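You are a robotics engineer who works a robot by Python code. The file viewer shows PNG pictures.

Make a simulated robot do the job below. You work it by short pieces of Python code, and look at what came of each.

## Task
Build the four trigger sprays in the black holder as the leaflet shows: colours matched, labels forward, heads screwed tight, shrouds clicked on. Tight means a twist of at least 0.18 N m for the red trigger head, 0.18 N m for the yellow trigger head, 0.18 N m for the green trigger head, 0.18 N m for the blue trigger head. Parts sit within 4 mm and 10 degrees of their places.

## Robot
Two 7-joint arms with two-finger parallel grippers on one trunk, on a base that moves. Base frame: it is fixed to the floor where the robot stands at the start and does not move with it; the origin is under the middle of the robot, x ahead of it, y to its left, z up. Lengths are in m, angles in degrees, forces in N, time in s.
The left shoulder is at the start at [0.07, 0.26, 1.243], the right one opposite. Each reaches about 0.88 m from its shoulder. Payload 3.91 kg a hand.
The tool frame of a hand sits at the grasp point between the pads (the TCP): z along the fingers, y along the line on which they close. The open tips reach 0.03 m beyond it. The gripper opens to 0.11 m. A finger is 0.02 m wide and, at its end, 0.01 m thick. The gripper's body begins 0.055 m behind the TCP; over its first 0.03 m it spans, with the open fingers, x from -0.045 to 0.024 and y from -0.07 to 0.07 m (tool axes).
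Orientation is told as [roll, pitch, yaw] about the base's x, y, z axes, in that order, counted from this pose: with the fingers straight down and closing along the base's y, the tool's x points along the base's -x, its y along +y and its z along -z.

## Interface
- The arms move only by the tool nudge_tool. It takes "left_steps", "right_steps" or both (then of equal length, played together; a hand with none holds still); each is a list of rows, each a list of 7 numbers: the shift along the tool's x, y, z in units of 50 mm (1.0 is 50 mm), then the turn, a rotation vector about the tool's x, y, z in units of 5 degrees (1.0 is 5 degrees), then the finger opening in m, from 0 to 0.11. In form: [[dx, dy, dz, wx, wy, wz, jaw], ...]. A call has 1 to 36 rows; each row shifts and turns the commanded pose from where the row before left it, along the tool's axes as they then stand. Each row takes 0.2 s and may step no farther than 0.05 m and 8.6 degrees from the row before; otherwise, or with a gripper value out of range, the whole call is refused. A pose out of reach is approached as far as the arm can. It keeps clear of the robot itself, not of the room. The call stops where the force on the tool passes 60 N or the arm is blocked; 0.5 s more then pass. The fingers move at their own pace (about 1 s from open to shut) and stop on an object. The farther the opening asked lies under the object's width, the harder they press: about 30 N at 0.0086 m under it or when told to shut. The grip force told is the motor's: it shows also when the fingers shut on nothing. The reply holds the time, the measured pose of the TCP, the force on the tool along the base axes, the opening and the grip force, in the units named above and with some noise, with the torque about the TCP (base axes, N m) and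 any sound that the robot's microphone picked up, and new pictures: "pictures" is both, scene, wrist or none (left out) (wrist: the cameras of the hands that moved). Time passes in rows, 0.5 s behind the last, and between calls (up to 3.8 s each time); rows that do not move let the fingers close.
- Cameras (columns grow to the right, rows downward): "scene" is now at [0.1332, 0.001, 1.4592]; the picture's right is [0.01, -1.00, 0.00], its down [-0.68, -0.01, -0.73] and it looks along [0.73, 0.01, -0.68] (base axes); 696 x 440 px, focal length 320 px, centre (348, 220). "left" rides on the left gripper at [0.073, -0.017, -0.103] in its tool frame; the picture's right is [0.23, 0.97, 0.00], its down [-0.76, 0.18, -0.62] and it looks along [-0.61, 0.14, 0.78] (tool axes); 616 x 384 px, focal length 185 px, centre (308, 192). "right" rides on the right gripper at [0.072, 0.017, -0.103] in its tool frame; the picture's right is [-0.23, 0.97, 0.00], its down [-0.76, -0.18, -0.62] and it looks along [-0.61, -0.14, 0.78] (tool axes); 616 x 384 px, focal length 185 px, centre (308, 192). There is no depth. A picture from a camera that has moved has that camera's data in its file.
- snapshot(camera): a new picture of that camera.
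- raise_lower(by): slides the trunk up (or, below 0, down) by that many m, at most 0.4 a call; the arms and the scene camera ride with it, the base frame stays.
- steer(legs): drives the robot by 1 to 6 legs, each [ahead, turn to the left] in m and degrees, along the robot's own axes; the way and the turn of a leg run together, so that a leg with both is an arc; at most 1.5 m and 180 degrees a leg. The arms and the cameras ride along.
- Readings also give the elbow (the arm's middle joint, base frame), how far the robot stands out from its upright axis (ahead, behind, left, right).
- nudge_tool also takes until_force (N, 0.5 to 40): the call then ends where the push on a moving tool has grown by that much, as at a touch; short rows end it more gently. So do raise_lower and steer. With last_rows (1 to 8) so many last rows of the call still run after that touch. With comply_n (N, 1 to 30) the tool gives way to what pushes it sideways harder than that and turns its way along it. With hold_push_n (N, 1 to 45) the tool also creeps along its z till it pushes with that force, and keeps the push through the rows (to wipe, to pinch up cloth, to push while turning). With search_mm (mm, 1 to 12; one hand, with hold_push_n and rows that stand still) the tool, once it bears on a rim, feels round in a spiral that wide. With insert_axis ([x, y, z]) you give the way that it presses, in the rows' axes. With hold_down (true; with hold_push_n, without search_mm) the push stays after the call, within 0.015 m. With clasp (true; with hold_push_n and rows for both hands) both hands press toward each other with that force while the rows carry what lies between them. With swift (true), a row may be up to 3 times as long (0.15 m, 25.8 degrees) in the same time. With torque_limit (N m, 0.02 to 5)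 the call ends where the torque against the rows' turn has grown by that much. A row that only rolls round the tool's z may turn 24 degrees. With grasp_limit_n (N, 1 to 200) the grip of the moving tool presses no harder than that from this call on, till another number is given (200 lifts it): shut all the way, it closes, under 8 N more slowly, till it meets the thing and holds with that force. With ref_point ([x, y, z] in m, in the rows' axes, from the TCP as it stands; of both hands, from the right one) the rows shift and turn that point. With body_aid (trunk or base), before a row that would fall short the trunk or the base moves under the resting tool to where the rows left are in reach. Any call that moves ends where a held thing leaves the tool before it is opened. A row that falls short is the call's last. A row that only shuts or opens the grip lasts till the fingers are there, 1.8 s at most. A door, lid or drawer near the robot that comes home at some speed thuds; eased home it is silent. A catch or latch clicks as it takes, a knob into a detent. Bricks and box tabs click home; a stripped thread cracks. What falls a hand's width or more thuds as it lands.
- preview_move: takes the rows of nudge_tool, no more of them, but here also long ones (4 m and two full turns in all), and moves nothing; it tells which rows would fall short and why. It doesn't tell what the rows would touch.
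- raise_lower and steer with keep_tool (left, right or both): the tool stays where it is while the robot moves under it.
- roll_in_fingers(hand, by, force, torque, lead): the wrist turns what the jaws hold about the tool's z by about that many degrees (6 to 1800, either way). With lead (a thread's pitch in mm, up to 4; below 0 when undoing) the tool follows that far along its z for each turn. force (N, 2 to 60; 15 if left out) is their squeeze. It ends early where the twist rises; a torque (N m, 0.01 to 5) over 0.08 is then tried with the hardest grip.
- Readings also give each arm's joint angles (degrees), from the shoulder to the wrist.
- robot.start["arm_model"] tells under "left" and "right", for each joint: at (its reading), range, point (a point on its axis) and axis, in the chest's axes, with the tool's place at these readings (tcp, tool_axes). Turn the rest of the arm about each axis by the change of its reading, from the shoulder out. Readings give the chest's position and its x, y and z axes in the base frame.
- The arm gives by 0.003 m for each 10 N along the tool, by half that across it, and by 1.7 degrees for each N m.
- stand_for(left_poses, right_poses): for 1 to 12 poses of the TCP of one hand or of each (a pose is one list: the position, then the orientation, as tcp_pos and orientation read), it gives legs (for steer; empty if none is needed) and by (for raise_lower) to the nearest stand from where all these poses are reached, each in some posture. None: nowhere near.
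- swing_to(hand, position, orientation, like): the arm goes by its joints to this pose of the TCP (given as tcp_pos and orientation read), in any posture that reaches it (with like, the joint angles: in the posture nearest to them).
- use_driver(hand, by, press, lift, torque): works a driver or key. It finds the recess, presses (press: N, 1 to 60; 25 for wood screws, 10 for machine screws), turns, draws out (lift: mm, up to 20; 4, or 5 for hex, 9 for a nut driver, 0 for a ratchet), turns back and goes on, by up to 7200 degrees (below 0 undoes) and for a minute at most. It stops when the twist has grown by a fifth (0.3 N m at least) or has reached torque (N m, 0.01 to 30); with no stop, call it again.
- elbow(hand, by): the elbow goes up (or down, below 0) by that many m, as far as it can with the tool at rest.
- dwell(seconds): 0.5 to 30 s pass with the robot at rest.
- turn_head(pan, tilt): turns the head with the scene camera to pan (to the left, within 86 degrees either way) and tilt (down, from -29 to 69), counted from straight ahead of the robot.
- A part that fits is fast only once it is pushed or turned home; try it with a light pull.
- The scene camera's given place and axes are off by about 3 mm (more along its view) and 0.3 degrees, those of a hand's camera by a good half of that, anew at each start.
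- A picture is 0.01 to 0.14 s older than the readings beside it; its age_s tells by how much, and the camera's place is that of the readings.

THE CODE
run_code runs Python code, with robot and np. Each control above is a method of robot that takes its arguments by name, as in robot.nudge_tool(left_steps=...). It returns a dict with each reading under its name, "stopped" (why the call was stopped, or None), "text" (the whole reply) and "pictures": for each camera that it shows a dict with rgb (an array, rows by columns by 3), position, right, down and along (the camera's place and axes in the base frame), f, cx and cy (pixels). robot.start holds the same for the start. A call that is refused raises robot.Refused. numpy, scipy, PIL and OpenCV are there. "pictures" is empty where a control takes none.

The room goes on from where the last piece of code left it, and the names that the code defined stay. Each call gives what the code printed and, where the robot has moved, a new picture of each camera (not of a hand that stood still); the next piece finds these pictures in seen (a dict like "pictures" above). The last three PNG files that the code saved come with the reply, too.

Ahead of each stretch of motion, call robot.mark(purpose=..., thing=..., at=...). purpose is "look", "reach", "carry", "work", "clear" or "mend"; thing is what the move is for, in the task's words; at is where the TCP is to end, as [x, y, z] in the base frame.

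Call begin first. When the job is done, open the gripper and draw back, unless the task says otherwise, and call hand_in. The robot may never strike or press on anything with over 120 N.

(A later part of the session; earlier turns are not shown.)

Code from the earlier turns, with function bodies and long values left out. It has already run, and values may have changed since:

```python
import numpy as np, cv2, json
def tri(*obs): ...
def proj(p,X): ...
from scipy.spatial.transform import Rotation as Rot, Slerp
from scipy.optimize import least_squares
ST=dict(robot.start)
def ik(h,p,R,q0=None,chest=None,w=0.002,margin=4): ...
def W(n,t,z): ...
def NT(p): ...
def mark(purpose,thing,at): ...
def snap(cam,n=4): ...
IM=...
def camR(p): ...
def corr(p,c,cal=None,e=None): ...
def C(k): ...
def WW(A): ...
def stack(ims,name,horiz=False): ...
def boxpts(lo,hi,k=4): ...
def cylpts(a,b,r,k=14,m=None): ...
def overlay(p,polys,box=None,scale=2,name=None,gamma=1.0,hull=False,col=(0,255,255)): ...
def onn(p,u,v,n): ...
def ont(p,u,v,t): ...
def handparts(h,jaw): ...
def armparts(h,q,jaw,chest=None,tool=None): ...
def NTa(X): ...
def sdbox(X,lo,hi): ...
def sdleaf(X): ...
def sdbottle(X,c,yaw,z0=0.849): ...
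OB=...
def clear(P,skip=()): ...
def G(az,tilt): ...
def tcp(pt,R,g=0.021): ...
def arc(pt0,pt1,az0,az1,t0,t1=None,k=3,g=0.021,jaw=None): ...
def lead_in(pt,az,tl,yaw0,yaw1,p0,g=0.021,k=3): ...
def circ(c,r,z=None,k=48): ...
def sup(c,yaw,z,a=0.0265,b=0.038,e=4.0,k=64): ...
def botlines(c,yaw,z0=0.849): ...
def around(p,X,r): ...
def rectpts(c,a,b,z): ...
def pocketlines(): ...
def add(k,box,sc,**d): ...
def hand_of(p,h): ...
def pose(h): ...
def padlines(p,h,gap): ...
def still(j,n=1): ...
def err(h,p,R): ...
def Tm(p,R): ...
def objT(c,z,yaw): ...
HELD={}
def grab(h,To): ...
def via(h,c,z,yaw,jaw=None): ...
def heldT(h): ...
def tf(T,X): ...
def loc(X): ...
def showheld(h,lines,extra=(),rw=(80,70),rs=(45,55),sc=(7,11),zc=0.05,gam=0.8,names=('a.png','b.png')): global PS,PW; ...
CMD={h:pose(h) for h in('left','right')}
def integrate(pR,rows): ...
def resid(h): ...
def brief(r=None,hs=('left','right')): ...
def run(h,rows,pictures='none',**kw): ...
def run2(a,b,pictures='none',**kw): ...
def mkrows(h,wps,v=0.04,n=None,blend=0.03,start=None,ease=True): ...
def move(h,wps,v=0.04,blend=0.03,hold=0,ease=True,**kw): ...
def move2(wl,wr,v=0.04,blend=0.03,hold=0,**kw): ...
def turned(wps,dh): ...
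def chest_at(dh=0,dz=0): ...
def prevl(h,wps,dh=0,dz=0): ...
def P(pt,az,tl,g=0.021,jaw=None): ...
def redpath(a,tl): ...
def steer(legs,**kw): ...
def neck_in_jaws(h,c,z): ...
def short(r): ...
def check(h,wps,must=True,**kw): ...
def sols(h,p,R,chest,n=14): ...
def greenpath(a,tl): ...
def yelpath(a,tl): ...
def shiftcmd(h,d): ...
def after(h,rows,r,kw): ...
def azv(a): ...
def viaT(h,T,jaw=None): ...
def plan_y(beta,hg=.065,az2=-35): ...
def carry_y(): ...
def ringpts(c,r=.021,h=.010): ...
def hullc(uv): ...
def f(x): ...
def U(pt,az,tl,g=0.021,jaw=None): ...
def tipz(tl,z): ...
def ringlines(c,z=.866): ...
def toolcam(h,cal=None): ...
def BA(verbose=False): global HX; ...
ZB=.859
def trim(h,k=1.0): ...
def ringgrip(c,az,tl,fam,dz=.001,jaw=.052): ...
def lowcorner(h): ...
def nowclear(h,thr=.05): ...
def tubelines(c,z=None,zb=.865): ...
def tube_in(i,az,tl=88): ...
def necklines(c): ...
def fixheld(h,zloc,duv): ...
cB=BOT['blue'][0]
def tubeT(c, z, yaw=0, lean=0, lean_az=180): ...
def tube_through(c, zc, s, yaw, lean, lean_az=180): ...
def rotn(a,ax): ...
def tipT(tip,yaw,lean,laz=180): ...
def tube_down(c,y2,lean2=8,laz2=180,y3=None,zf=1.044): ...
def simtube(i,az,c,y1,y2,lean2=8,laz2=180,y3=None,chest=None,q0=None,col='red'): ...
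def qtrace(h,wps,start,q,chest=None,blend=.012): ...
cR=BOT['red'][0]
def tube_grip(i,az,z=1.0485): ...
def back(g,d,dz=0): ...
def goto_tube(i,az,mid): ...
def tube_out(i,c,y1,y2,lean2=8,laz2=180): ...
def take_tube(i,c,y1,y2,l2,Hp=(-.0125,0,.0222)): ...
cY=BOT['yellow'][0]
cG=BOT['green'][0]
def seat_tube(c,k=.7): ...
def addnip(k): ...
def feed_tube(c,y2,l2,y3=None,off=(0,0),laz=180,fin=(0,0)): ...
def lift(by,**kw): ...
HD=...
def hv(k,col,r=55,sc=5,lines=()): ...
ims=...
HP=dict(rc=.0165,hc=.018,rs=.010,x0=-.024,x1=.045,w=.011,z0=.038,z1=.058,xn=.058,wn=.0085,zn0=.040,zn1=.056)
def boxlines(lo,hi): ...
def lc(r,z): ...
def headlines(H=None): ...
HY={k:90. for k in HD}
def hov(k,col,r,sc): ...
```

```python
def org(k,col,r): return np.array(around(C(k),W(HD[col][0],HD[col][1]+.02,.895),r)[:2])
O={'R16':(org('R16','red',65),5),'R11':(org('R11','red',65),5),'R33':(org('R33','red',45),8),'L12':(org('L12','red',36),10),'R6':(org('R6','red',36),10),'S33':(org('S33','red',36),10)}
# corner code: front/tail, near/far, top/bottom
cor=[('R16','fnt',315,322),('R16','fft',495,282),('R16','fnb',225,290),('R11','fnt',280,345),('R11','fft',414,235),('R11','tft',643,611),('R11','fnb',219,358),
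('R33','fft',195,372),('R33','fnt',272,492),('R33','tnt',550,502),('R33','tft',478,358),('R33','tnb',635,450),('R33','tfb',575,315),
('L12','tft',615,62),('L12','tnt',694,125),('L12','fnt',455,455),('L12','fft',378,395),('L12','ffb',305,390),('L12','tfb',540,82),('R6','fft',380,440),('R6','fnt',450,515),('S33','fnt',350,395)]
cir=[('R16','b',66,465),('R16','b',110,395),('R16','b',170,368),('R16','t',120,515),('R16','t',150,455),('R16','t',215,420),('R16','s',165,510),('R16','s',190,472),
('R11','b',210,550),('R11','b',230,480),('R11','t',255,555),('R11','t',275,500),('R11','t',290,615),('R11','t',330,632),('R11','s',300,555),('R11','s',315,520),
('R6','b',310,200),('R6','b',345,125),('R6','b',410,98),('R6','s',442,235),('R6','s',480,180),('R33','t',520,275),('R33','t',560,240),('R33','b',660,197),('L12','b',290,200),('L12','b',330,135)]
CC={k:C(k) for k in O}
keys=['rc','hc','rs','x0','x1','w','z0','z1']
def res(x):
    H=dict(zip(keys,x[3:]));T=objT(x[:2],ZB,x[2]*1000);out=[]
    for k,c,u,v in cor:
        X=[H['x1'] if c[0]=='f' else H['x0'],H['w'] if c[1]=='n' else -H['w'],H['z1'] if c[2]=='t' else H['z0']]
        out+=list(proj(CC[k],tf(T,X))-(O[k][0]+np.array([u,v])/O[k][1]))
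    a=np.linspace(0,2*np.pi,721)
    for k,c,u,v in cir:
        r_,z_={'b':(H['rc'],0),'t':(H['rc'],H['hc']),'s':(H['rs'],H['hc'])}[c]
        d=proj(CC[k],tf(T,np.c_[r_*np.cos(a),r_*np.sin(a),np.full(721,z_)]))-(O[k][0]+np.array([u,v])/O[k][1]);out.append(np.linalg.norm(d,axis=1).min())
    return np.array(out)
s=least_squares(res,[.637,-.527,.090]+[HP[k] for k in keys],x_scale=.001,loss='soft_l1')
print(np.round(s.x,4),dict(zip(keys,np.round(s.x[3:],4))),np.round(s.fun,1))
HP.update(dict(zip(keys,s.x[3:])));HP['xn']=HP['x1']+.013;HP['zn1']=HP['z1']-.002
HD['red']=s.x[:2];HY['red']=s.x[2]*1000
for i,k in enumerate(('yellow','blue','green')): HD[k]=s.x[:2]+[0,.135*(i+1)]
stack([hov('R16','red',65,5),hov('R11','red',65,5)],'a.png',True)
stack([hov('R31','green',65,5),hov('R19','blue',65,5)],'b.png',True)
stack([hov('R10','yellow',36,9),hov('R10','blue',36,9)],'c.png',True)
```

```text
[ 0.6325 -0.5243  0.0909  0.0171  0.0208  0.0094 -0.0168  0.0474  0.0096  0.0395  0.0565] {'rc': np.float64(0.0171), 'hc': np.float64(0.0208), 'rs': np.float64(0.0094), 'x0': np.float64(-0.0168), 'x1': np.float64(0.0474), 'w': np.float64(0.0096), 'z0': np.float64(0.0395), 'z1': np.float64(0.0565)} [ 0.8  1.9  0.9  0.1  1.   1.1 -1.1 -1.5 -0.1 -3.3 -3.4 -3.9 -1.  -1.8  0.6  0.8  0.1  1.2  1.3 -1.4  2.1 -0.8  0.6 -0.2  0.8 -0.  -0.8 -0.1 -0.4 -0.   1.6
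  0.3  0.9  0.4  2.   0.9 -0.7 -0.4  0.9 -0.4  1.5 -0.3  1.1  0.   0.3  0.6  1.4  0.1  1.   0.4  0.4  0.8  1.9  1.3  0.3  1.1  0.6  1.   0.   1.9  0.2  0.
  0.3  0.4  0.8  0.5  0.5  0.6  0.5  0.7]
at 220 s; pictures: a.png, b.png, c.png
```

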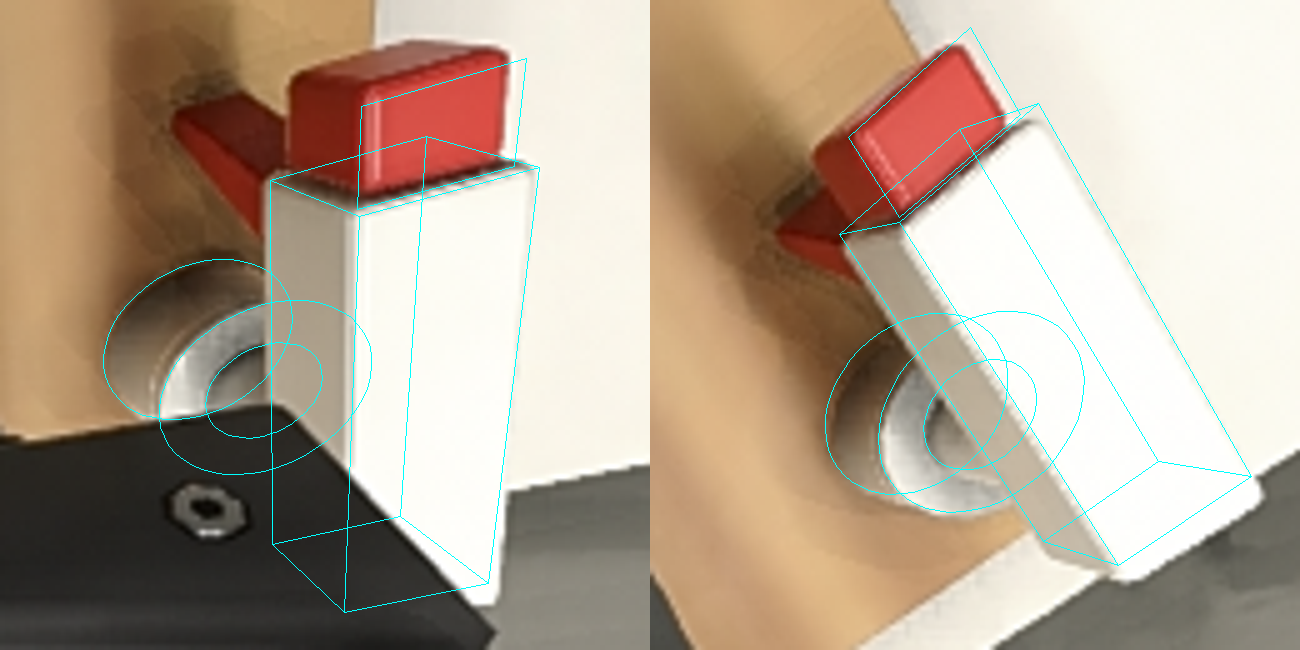

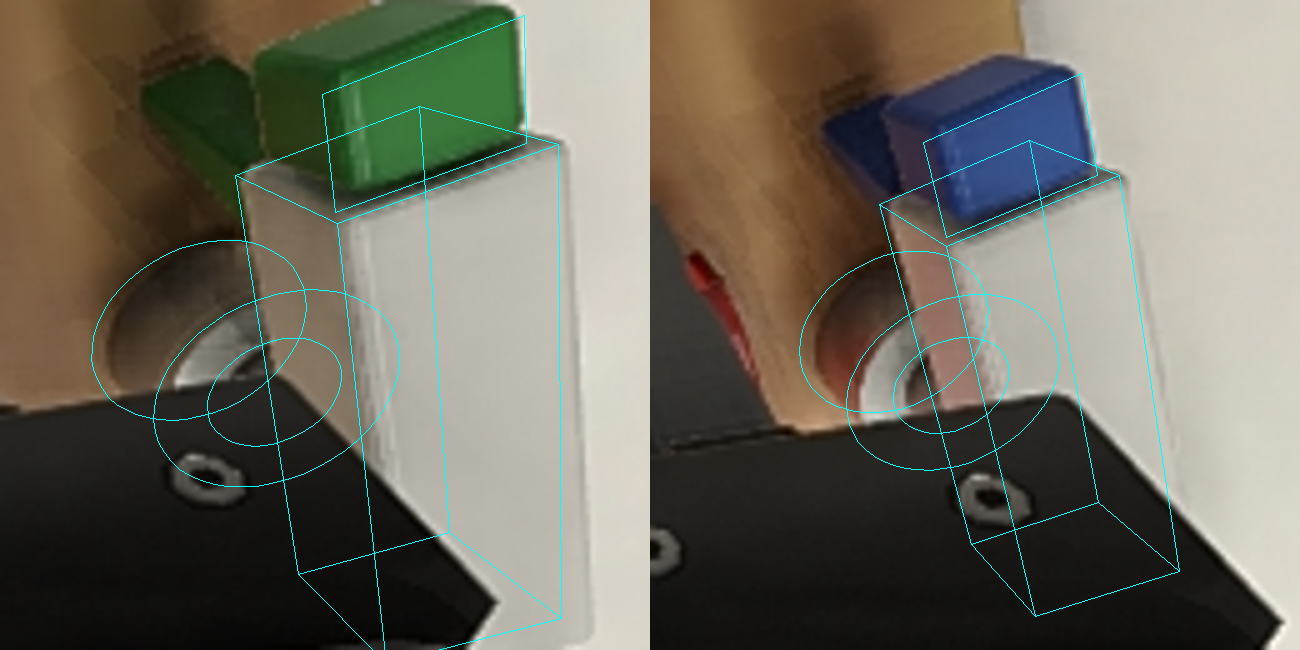

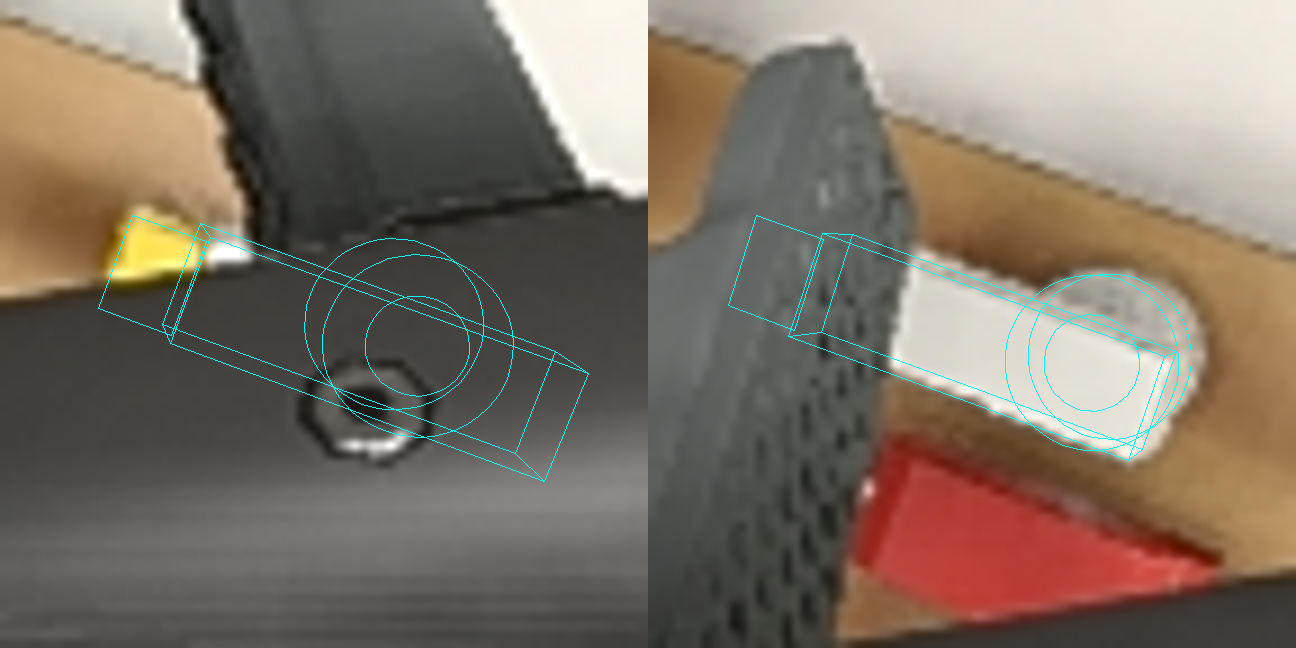

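```python
IM['L35']=(snap('left',6),'left')
ims=[]
for k,c in (('L35',cG),('L34',cY),('L33',cR)):
    p=C(k);ims.append(overlay(p,[],(0,170,130,310),5,None,1.3))
stack(ims[:2],'a.png',True)
p=C('L32');overlay(p,[],(360,140,460,220),9,'b.png',1.3)
r0=robot.snapshot(camera='left');print([k for k in r0.keys()])
```

```text
['stopped', 'text', 'taken', 'pictures']
at 220 s; pictures: a.png, b.png
```

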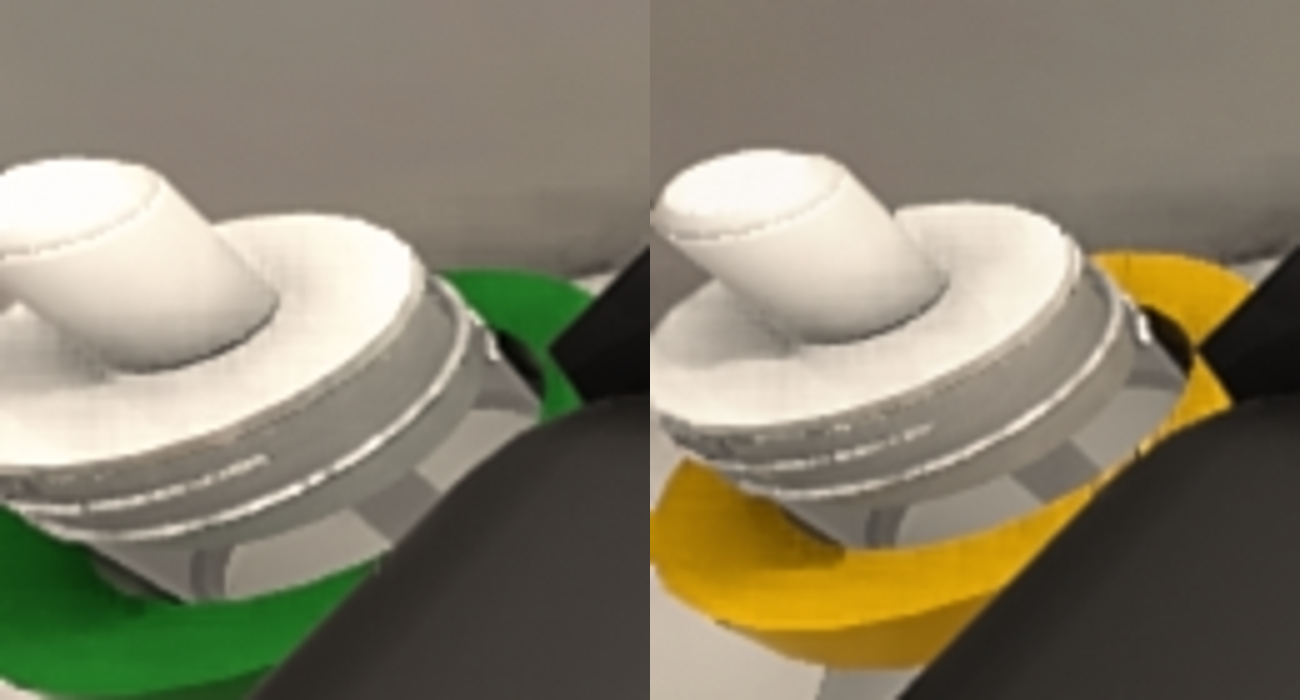

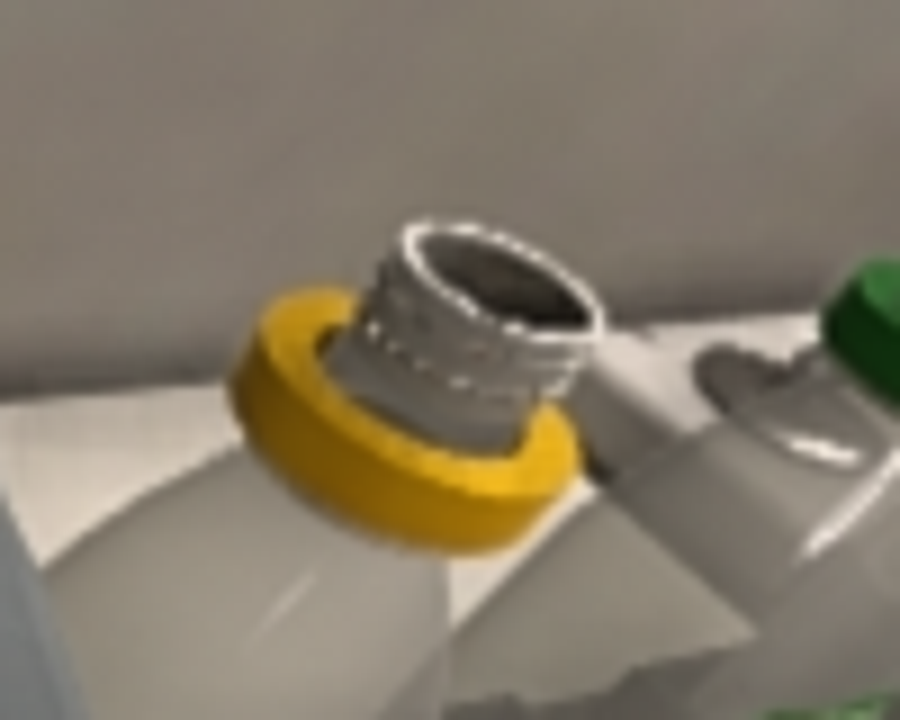

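```python
HD['blue']=np.array([.6350,-.2545]);HD['green']=np.array([.6352,-.1192]);HD['yellow']=np.array([.634,-.389]);HD['red']=np.array([.6325,-.5243])
HP.update(x0=-.018,x1=.047,w=.010,z0=.0395,z1=.0572,xn=.0605,zn1=.055,rc=.017,hc=.0205)
for k,c in HD.items():
    OB['head_'+k]=(np.array([c[0]-.0105,c[1]-.019,.85]),np.array([c[0]+.0105,c[1]+.062,.917]))
    OB['col_'+k]=(np.array([c[0]-.017,c[1]-.017,.85]),np.array([c[0]+.017,c[1]+.017,.880]))
mark('clear','dip tube',CMD['left'][0]+[0,0,.12])
r=lift(.12)
lpark=(W(.60,.24,1.13),G(-25,65),.028)
wl=[(W(.72,-.38,1.18),G(-33,84),.028),(W(.66,0,1.17),G(-25,75),.028),lpark]
ghb=(W(*HD['blue'],ZB+.057),G(-90,0),.045)
wr=[(W(.62,-.50,1.06),G(-40,0),.05),(ghb[0]+[0,0,.075],G(-88,0),.045),(ghb[0]+[0,0,.036],ghb[1],.045)]
check('left',wl);check('right',wr)
def twoarm(wl,wr,n=20,blend=.03):
    from scipy.spatial import cKDTree
    a=mkrows('left',wl,n=n,blend=blend);b=mkrows('right',wr,n=n,blend=blend);st={'left':CMD['left'],'right':CMD['right']};q={k:np.array(ST[k+'_joint angles']) for k in st};out=[]
    for ra,rb in zip(a,b):
        X={}
        for k,row in(('left',ra),('right',rb)):
            st[k]=integrate(st[k],[row]);q[k],_,_=ik(k,*st[k],q[k],margin=1);X[k]=np.vstack(list(armparts(k,q[k],row[6],None,st[k]).values()))
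        out.append(round(cKDTree(X['left']).query(X['right'])[0].min()*1000))
    print('arm to arm',out);print(robot.preview_move(left_steps=a,right_steps=b)['text'][:300])
twoarm(wl,wr)
```

```text
t 221.9 stopped: None
  left [ 0.7822 -0.4925  1.1766] F [-0.1  0.4 -0.5] T [-0.01  0.    0.06] gap 0.0281 gf 0.1 q [51.4, -18.6, -95.9, 72.3, 38.0, -38.5, -138.1]
  right [ 0.6091 -0.6802  1.0986] F [1.4 0.1 1. ] T [0.02 0.03 0.  ] gap 0.0561 gf 0.1 q [94.2, 93.4, -105.9, 120.5, -67.6, 12.0, -59.3]
chest moved 0.11959999999999993
left (array([ 1.2, -2.6, -0.9]), array([-0.  , -0.21,  0.39]))
right (array([-3.6, -2.5,  1.1]), array([ 0.01,  0.16, -0.38]))
 near: {} ikerr 0.0 q [  76.   94. -118.  121.   10.    4. -113.]
   every row is in reach
 near: {'head_blue': (13, 'f1', 1.0)} ikerr 0.0 q [  75.    7. -110.  101.  -72.  -19.  101.]
   right hand would fall short: row 8, 9, 10, 11, 12, 13 (row 8: the arm would meet the other arm; short by 0.035 m and 7.0 degrees; the last pose is in reach with the trunk moved by -0.3 m; with body_aid the robot looks for a place from which the rows are in reach)
Traceback (most recent call last):
  File "code121", line 12, in <module>
    check('left',wl);check('right',wr)
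                     ~~~~~^^^^^^^^^^^^
  File "code35", line 13, in check
    if must: assert t.startswith('every row'),t
                    ~~~~~~~~~~~~^^^^^^^^^^^^^
AssertionError: right hand would fall short: row 8, 9, 10, 11, 12, 13 (row 8: the arm would meet the other arm; short by 0.035 m and 7.0 degrees; the last pose is in reach with the trunk moved by -0.3 m; with body_aid the robot looks for a place from which the rows are in reach)
at 222 s; pictures: scene, right, left
```

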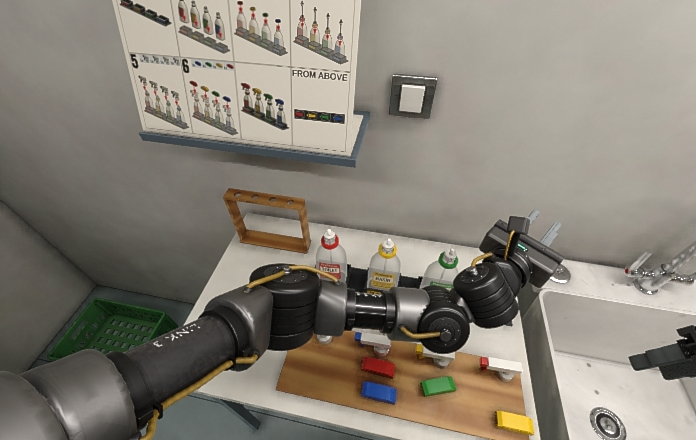

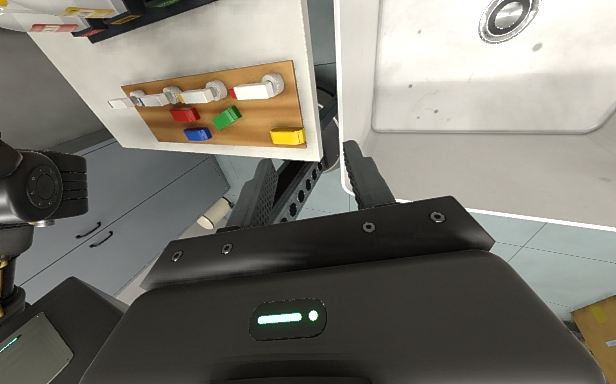

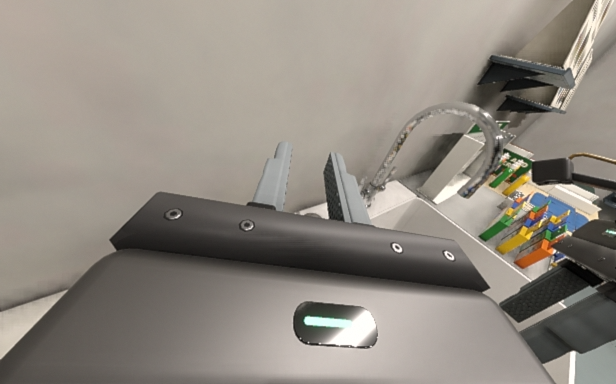

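```python
def twoarm(wl,wr,n=20,blend=.03):
    from scipy.spatial import cKDTree
    a=mkrows('left',wl,n=n,blend=blend);b=mkrows('right',wr,n=n,blend=blend);st={'left':CMD['left'],'right':CMD['right']};q={k:np.array(ST[k+'_joint angles']) for k in st};out=[]
    for ra,rb in zip(a,b):
        X={}
        for k,row in(('left',ra),('right',rb)):
            st[k]=integrate(st[k],[row]);q[k],_,_=ik(k,*st[k],q[k],margin=1);X[k]=np.vstack(list(armparts(k,q[k],row[6],None,st[k]).values()))
        out.append(round(cKDTree(X['left']).query(X['right'])[0].min()*1000))
    print('arm to arm',out);print(robot.preview_move(left_steps=a,right_steps=b)['text'][:300])
print(len(mkrows('left',wl)),len(mkrows('right',wr)))
twoarm(wl,wr,21)
```

```text
21 17
arm to arm [135, 140, 151, 161, 171, 183, 197, 213, 228, 244, 260, 273, 287, 301, 316, 332, 349, 363, 378, 400, 414]
every row is in reach
at 222 s; pictures: scene
```

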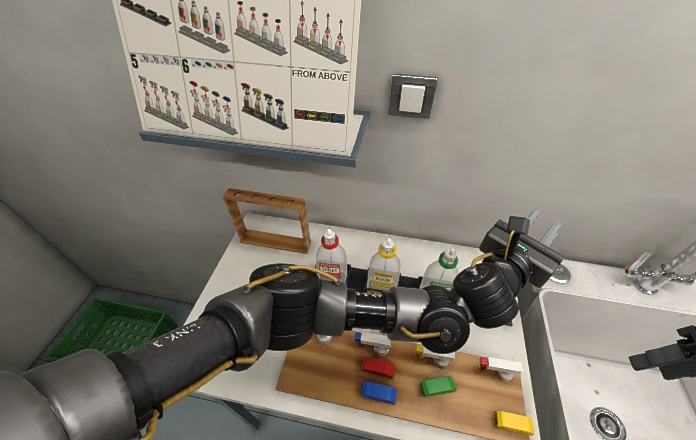

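```python
mark('reach','blue trigger head',ghb[0])
r=move2(wl,wr,v=.04,hold=1)
h='right'
IM['R34']=(snap('right',5),'right');IM['S34']=(snap('scene',5),'scene')
T=objT(HD['blue'],ZB,90);L=[tf(T,x) for x in headlines()]
p=C('R34');overlay(p,L,around(p,W(*HD['blue'],.89),(55,55)),9,'a.png',.9)
p=C('S34');overlay(p,L,around(p,W(*HD['blue'],.89),(45,35)),10,'b.png',.9)
print(around(C('R34'),W(*HD['blue'],.89),(55,55)))
```

```text
t 226.9 stopped: None
  left [0.5964 0.2381 1.1311] F [-0.5  0.4  0.9] T [ 0.01 -0.01  0.  ] gap 0.0281 gf 0.1 q [75.0, 94.8, -117.8, 121.5, 10.9, 2.9, -113.4]
  right [ 0.6351 -0.2546  0.9507] F [0.8 0.2 0.2] T [-0.03  0.05  0.01] gap 0.0455 gf 0.1 q [76.4, 6.6, -112.5, 100.9, -68.6, -17.5, 102.0]
   left joints allow a turn about the tool's z of : [50.0, -280.0]
   right joints allow a turn about the tool's z of : [70.0, -280.0]
  actual-cmd left [-3.3 -3.1  1.4] [ 0.02 -0.21  0.43]
  actual-cmd right [ 0.6 -0.6 -0.2] [-0.12  0.17 -0.36]
(253, 89, 363, 199)
at 227 s; pictures: scene, right, left, a.png, b.png
```

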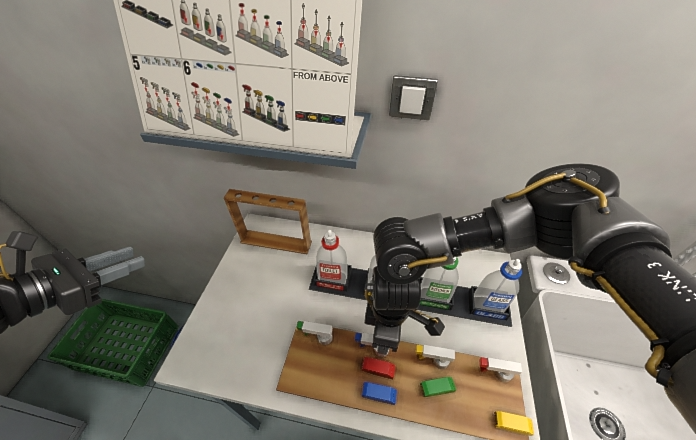

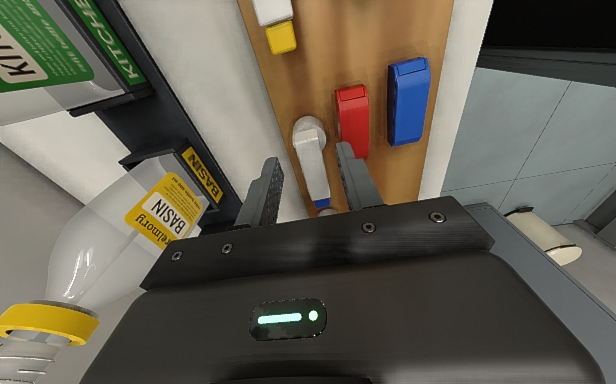

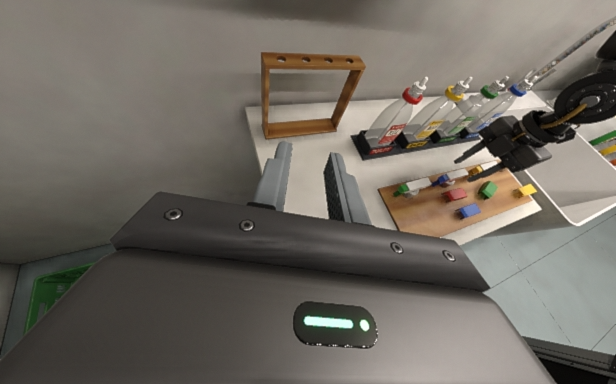

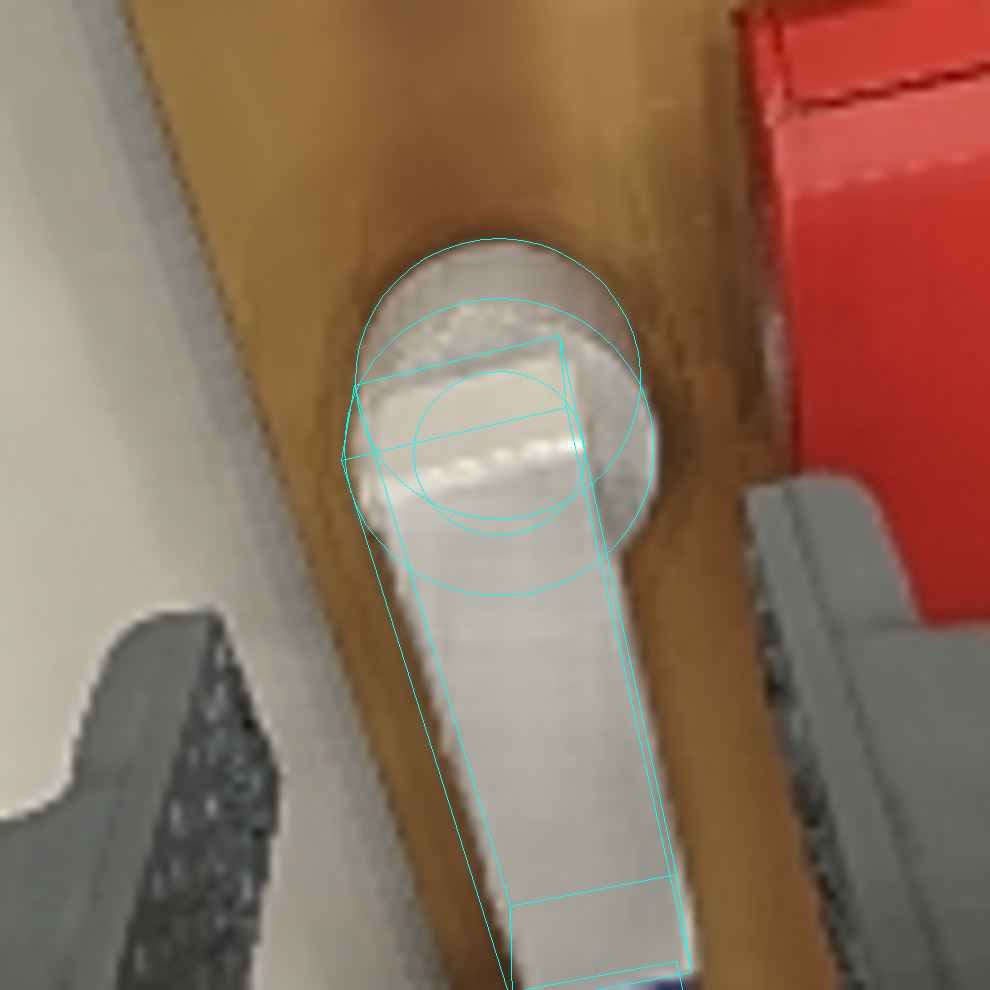

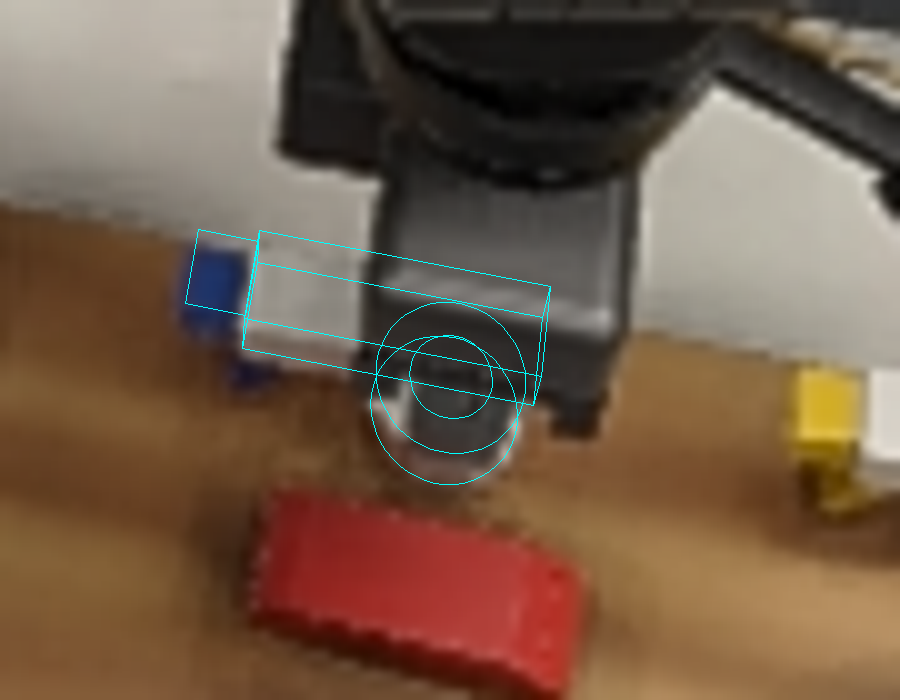

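```python
HP['x0']=-.016
HD['blue']=np.array([.6347,-.2544])
g=(W(.6338,-.2539,ZB+.059),G(-90,0),.032)
check(h,[(g[0]+[0,0,.022],g[1],.033),g],skip=('head_blue',))
r=move(h,[(g[0]+[0,0,.022],g[1],.033),g],v=.012,blend=0,until_force=4)
def mpose(h,n=8):
    ps=[pose(h) for _ in range(n)];return np.mean([a for a,_ in ps],0),Rot.from_matrix([A for _,A in ps]).mean().as_matrix()
print(NT(mpose(h)[0]))
if not r['stopped']:
    r=run(h,still(0.0,1),grasp_limit_n=200)
    def grab(h,To): HELD[h]=np.linalg.inv(Tm(*mpose(h)))@To
    def heldT(h): return Tm(*mpose(h,5))@HELD[h]
    grab(h,objT(HD['blue'],ZB,90));print(np.round(HELD[h],4))
    HL=headlines();showheld(h,HL,rw=(55,55),rs=(45,35),sc=(9,10),zc=0.03,gam=.9)
```

```text
near: {'board': (29, 'f1', 0.97), 'shr_red': (3, 'f1', 0.97), 'col_blue': (8, 'f2', 0.97)} ikerr 0.0 q [  73.    6. -115.   96.  -65.  -20.   98.]
   every row is in reach
t 228.9 stopped: None
  right [ 0.6325 -0.2542  0.916 ] F [-0.8 -0.2  0.4] T [-0.01  0.   -0.01] gap 0.0322 gf 0.1 q [73.2, 5.6, -115.3, 96.1, -64.8, -19.2, 98.3]
   right joints allow a turn about the tool's z of : [80.0, -280.0]
  actual-cmd right [-1.3 -1.1 -0.2] [-0.12  0.29 -0.21]
[ 0.6325 -0.255   0.9178]
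t 229.7 stopped: None
  right [ 0.6327 -0.2542  0.916 ] F [-0.2  0.2 -0.4] T [-0.01 -0.04  0.01] gap 0.0194 gf 29.8 q [73.2, 5.6, -115.3, 96.0, -64.9, -19.2, 98.3]
   right_mean force : [0.53, -0.01, 0.15]
   right joints allow a turn about the tool's z of : [80.0, -280.0]
  actual-cmd right [-1.1 -1.  -0.4] [-0.17  0.26 -0.21]
[[-1.      0.0036  0.0029 -0.0007]
 [ 0.0036  1.      0.0045 -0.0023]
 [-0.0029  0.0045 -1.      0.0586]
 [ 0.      0.      0.      1.    ]]
boxes (250, 107, 360, 217) (337, 309, 427, 379)
at 230 s; pictures: scene, right, a.png, b.png
```

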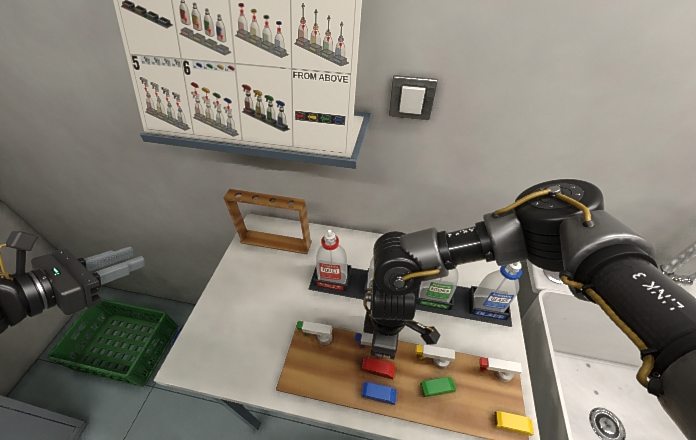

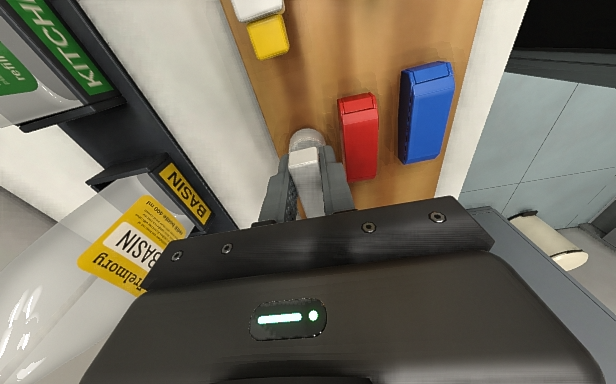

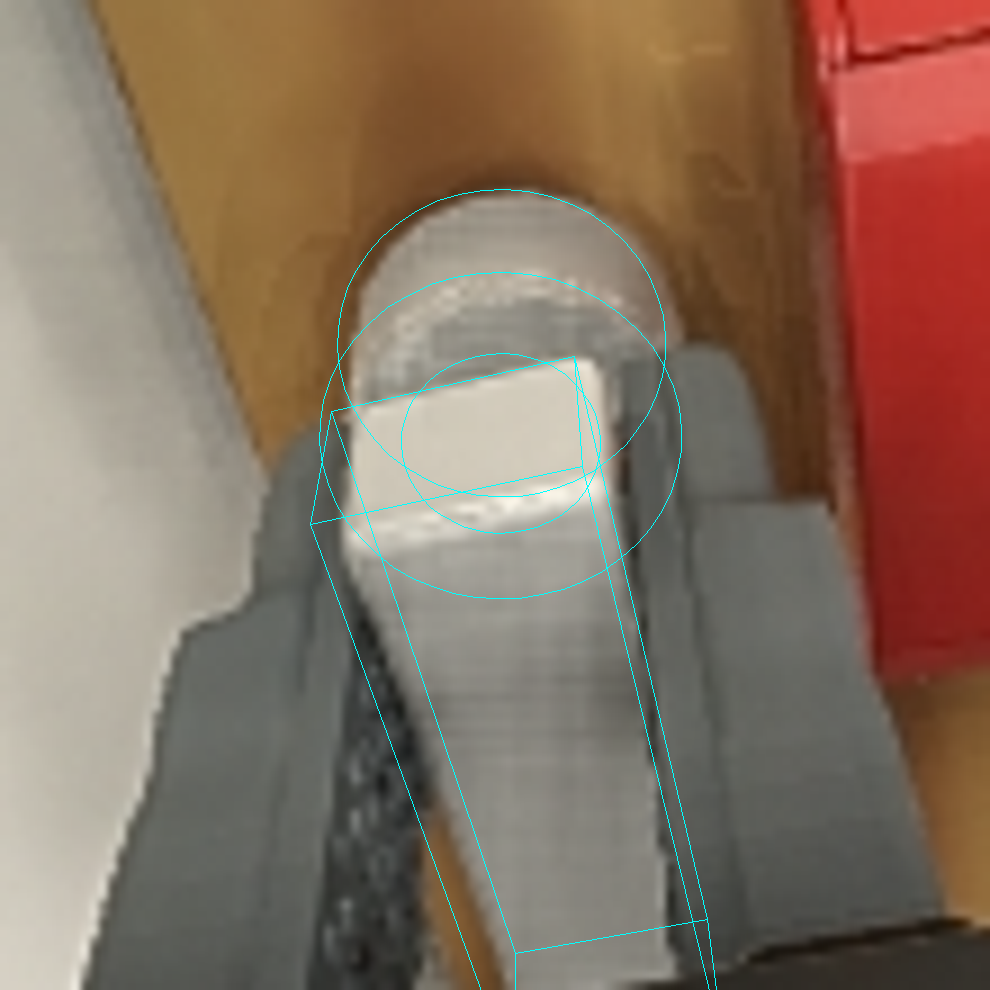

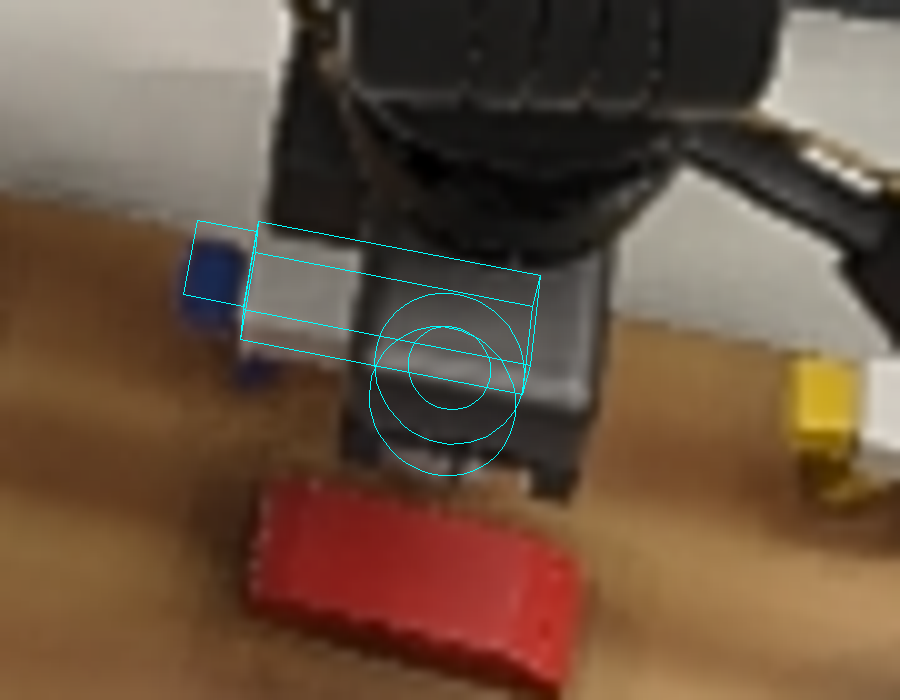

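```python
HELD[h]=Tm(np.array([-.0009,0,.0586]),np.diag([-1.,1,-1]))
IM['R35']=(snap('right',5),'right')
showheld(h,HL,rw=(40,45),rs=(45,35),sc=(12,5),zc=0.02,gam=.9)
for k in('head_blue','col_blue'): OB.pop(k,None)
HPTS=np.r_[cylpts([0,0,0],[0,0,.0205],.017),boxpts([-.016,-.01,.039],[.061,.01,.058],5),boxpts([.03,-.006,0],[.046,.006,.04],3)]
def hpts(h): return HPTS@HELD[h][:3,:3].T+HELD[h][:3,3]
cb_=HD['blue']
wps=[via(h,cb_,.90,90),via(h,cb_+[.005,-.03],.98,125),via(h,(.69,-.40),1.06,190),via(h,(.775,-.49),1.09,255),via(h,cB,1.085,278),via(h,cB,1.066,280)]
q=check(h,wps,held=hpts(h),skip=('board',))
print(len(mkrows(h,wps,.045)))
```

```text
boxes (268, 111, 348, 201) (336, 311, 426, 381)
 near: {'table': (10, 'held', 0.0), 'shr_red': (12, 'held', 0.0), 'nip_blue': (13, 'held', 1.0), 'bot_blue': (26, 'held', 1.0)} ikerr 0.0 q [ 108.   39. -125.  100.  -64.   10. -123.]
   every row is in reach
27
at 230 s; pictures: scene, a.png, b.png
```

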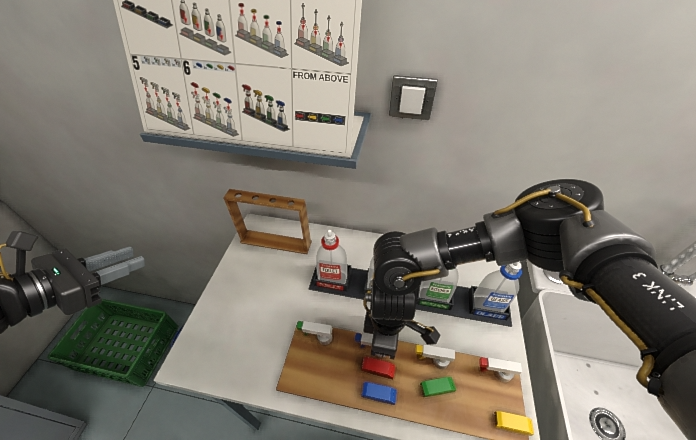

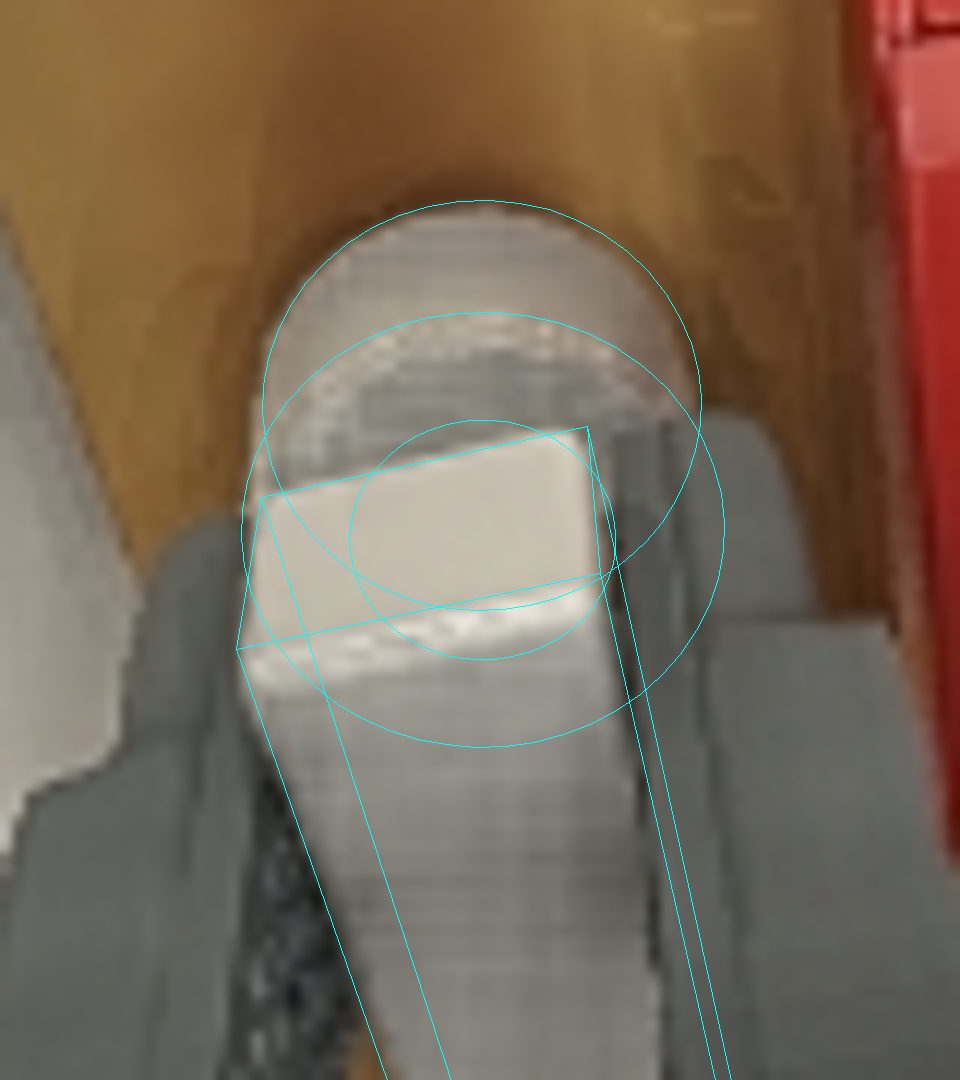

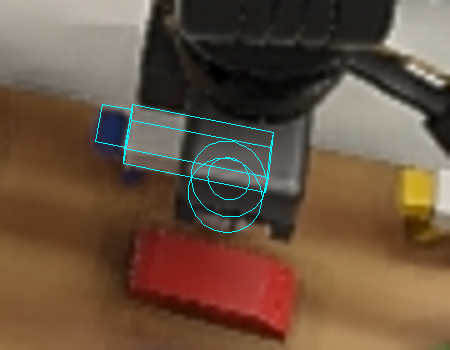

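```python
HELD[h][:3,3]=(-.0013,-.0003,.0586)
wps=[via(h,cb_,.90,90),via(h,cb_+[.005,-.03],.98,125),via(h,(.69,-.40),1.06,190),via(h,(.775,-.49),1.09,255),via(h,cB,1.085,278),via(h,cB,1.066,280)]
mark('carry','blue trigger head',via(h,cB,1.032,280)[0])
r=move(h,wps,v=.045,hold=2)
def seatlines(c): return [circ(c,.012,1.043),circ(c,.0125,1.041),circ(c,.0125,1.023),circ(c,.021,1.023)]
def look_head(c,rw=(40,45),sc=(12,12)):
    showheld(h,HL[:2]+HL[4:5],extra=seatlines(c),rw=rw,rs=(40,40),sc=sc,zc=0.0,gam=.9);T=heldT(h);print(NT(T[:3,3]),c,'axis',NT(T[:3,2]))
look_head(cB)
```

```text
t 235.7 stopped: None
  right [ 0.7975 -0.5044  1.1249] F [ 0.2  0.6 -0.3] T [-0.01  0.01 -0.03] gap 0.0191 gf 29.6 q [107.8, 39.3, -124.6, 100.5, -65.2, 9.5, -122.4]
   right_mean force : [-0.08, -0.35, -0.75]
   right joints allow a turn about the tool's z of : [300.0, -50.0]
  actual-cmd right [-0.3 -2.7  0.9] [-0.07  0.21 -0.48]
boxes (267, 101, 347, 191) (481, 217, 561, 297)
[ 0.7981 -0.5087  1.0669] [ 0.7986 -0.5059] axis [0.0037 0.0011 1.    ]
at 236 s; pictures: scene, right, a.png, b.png
```

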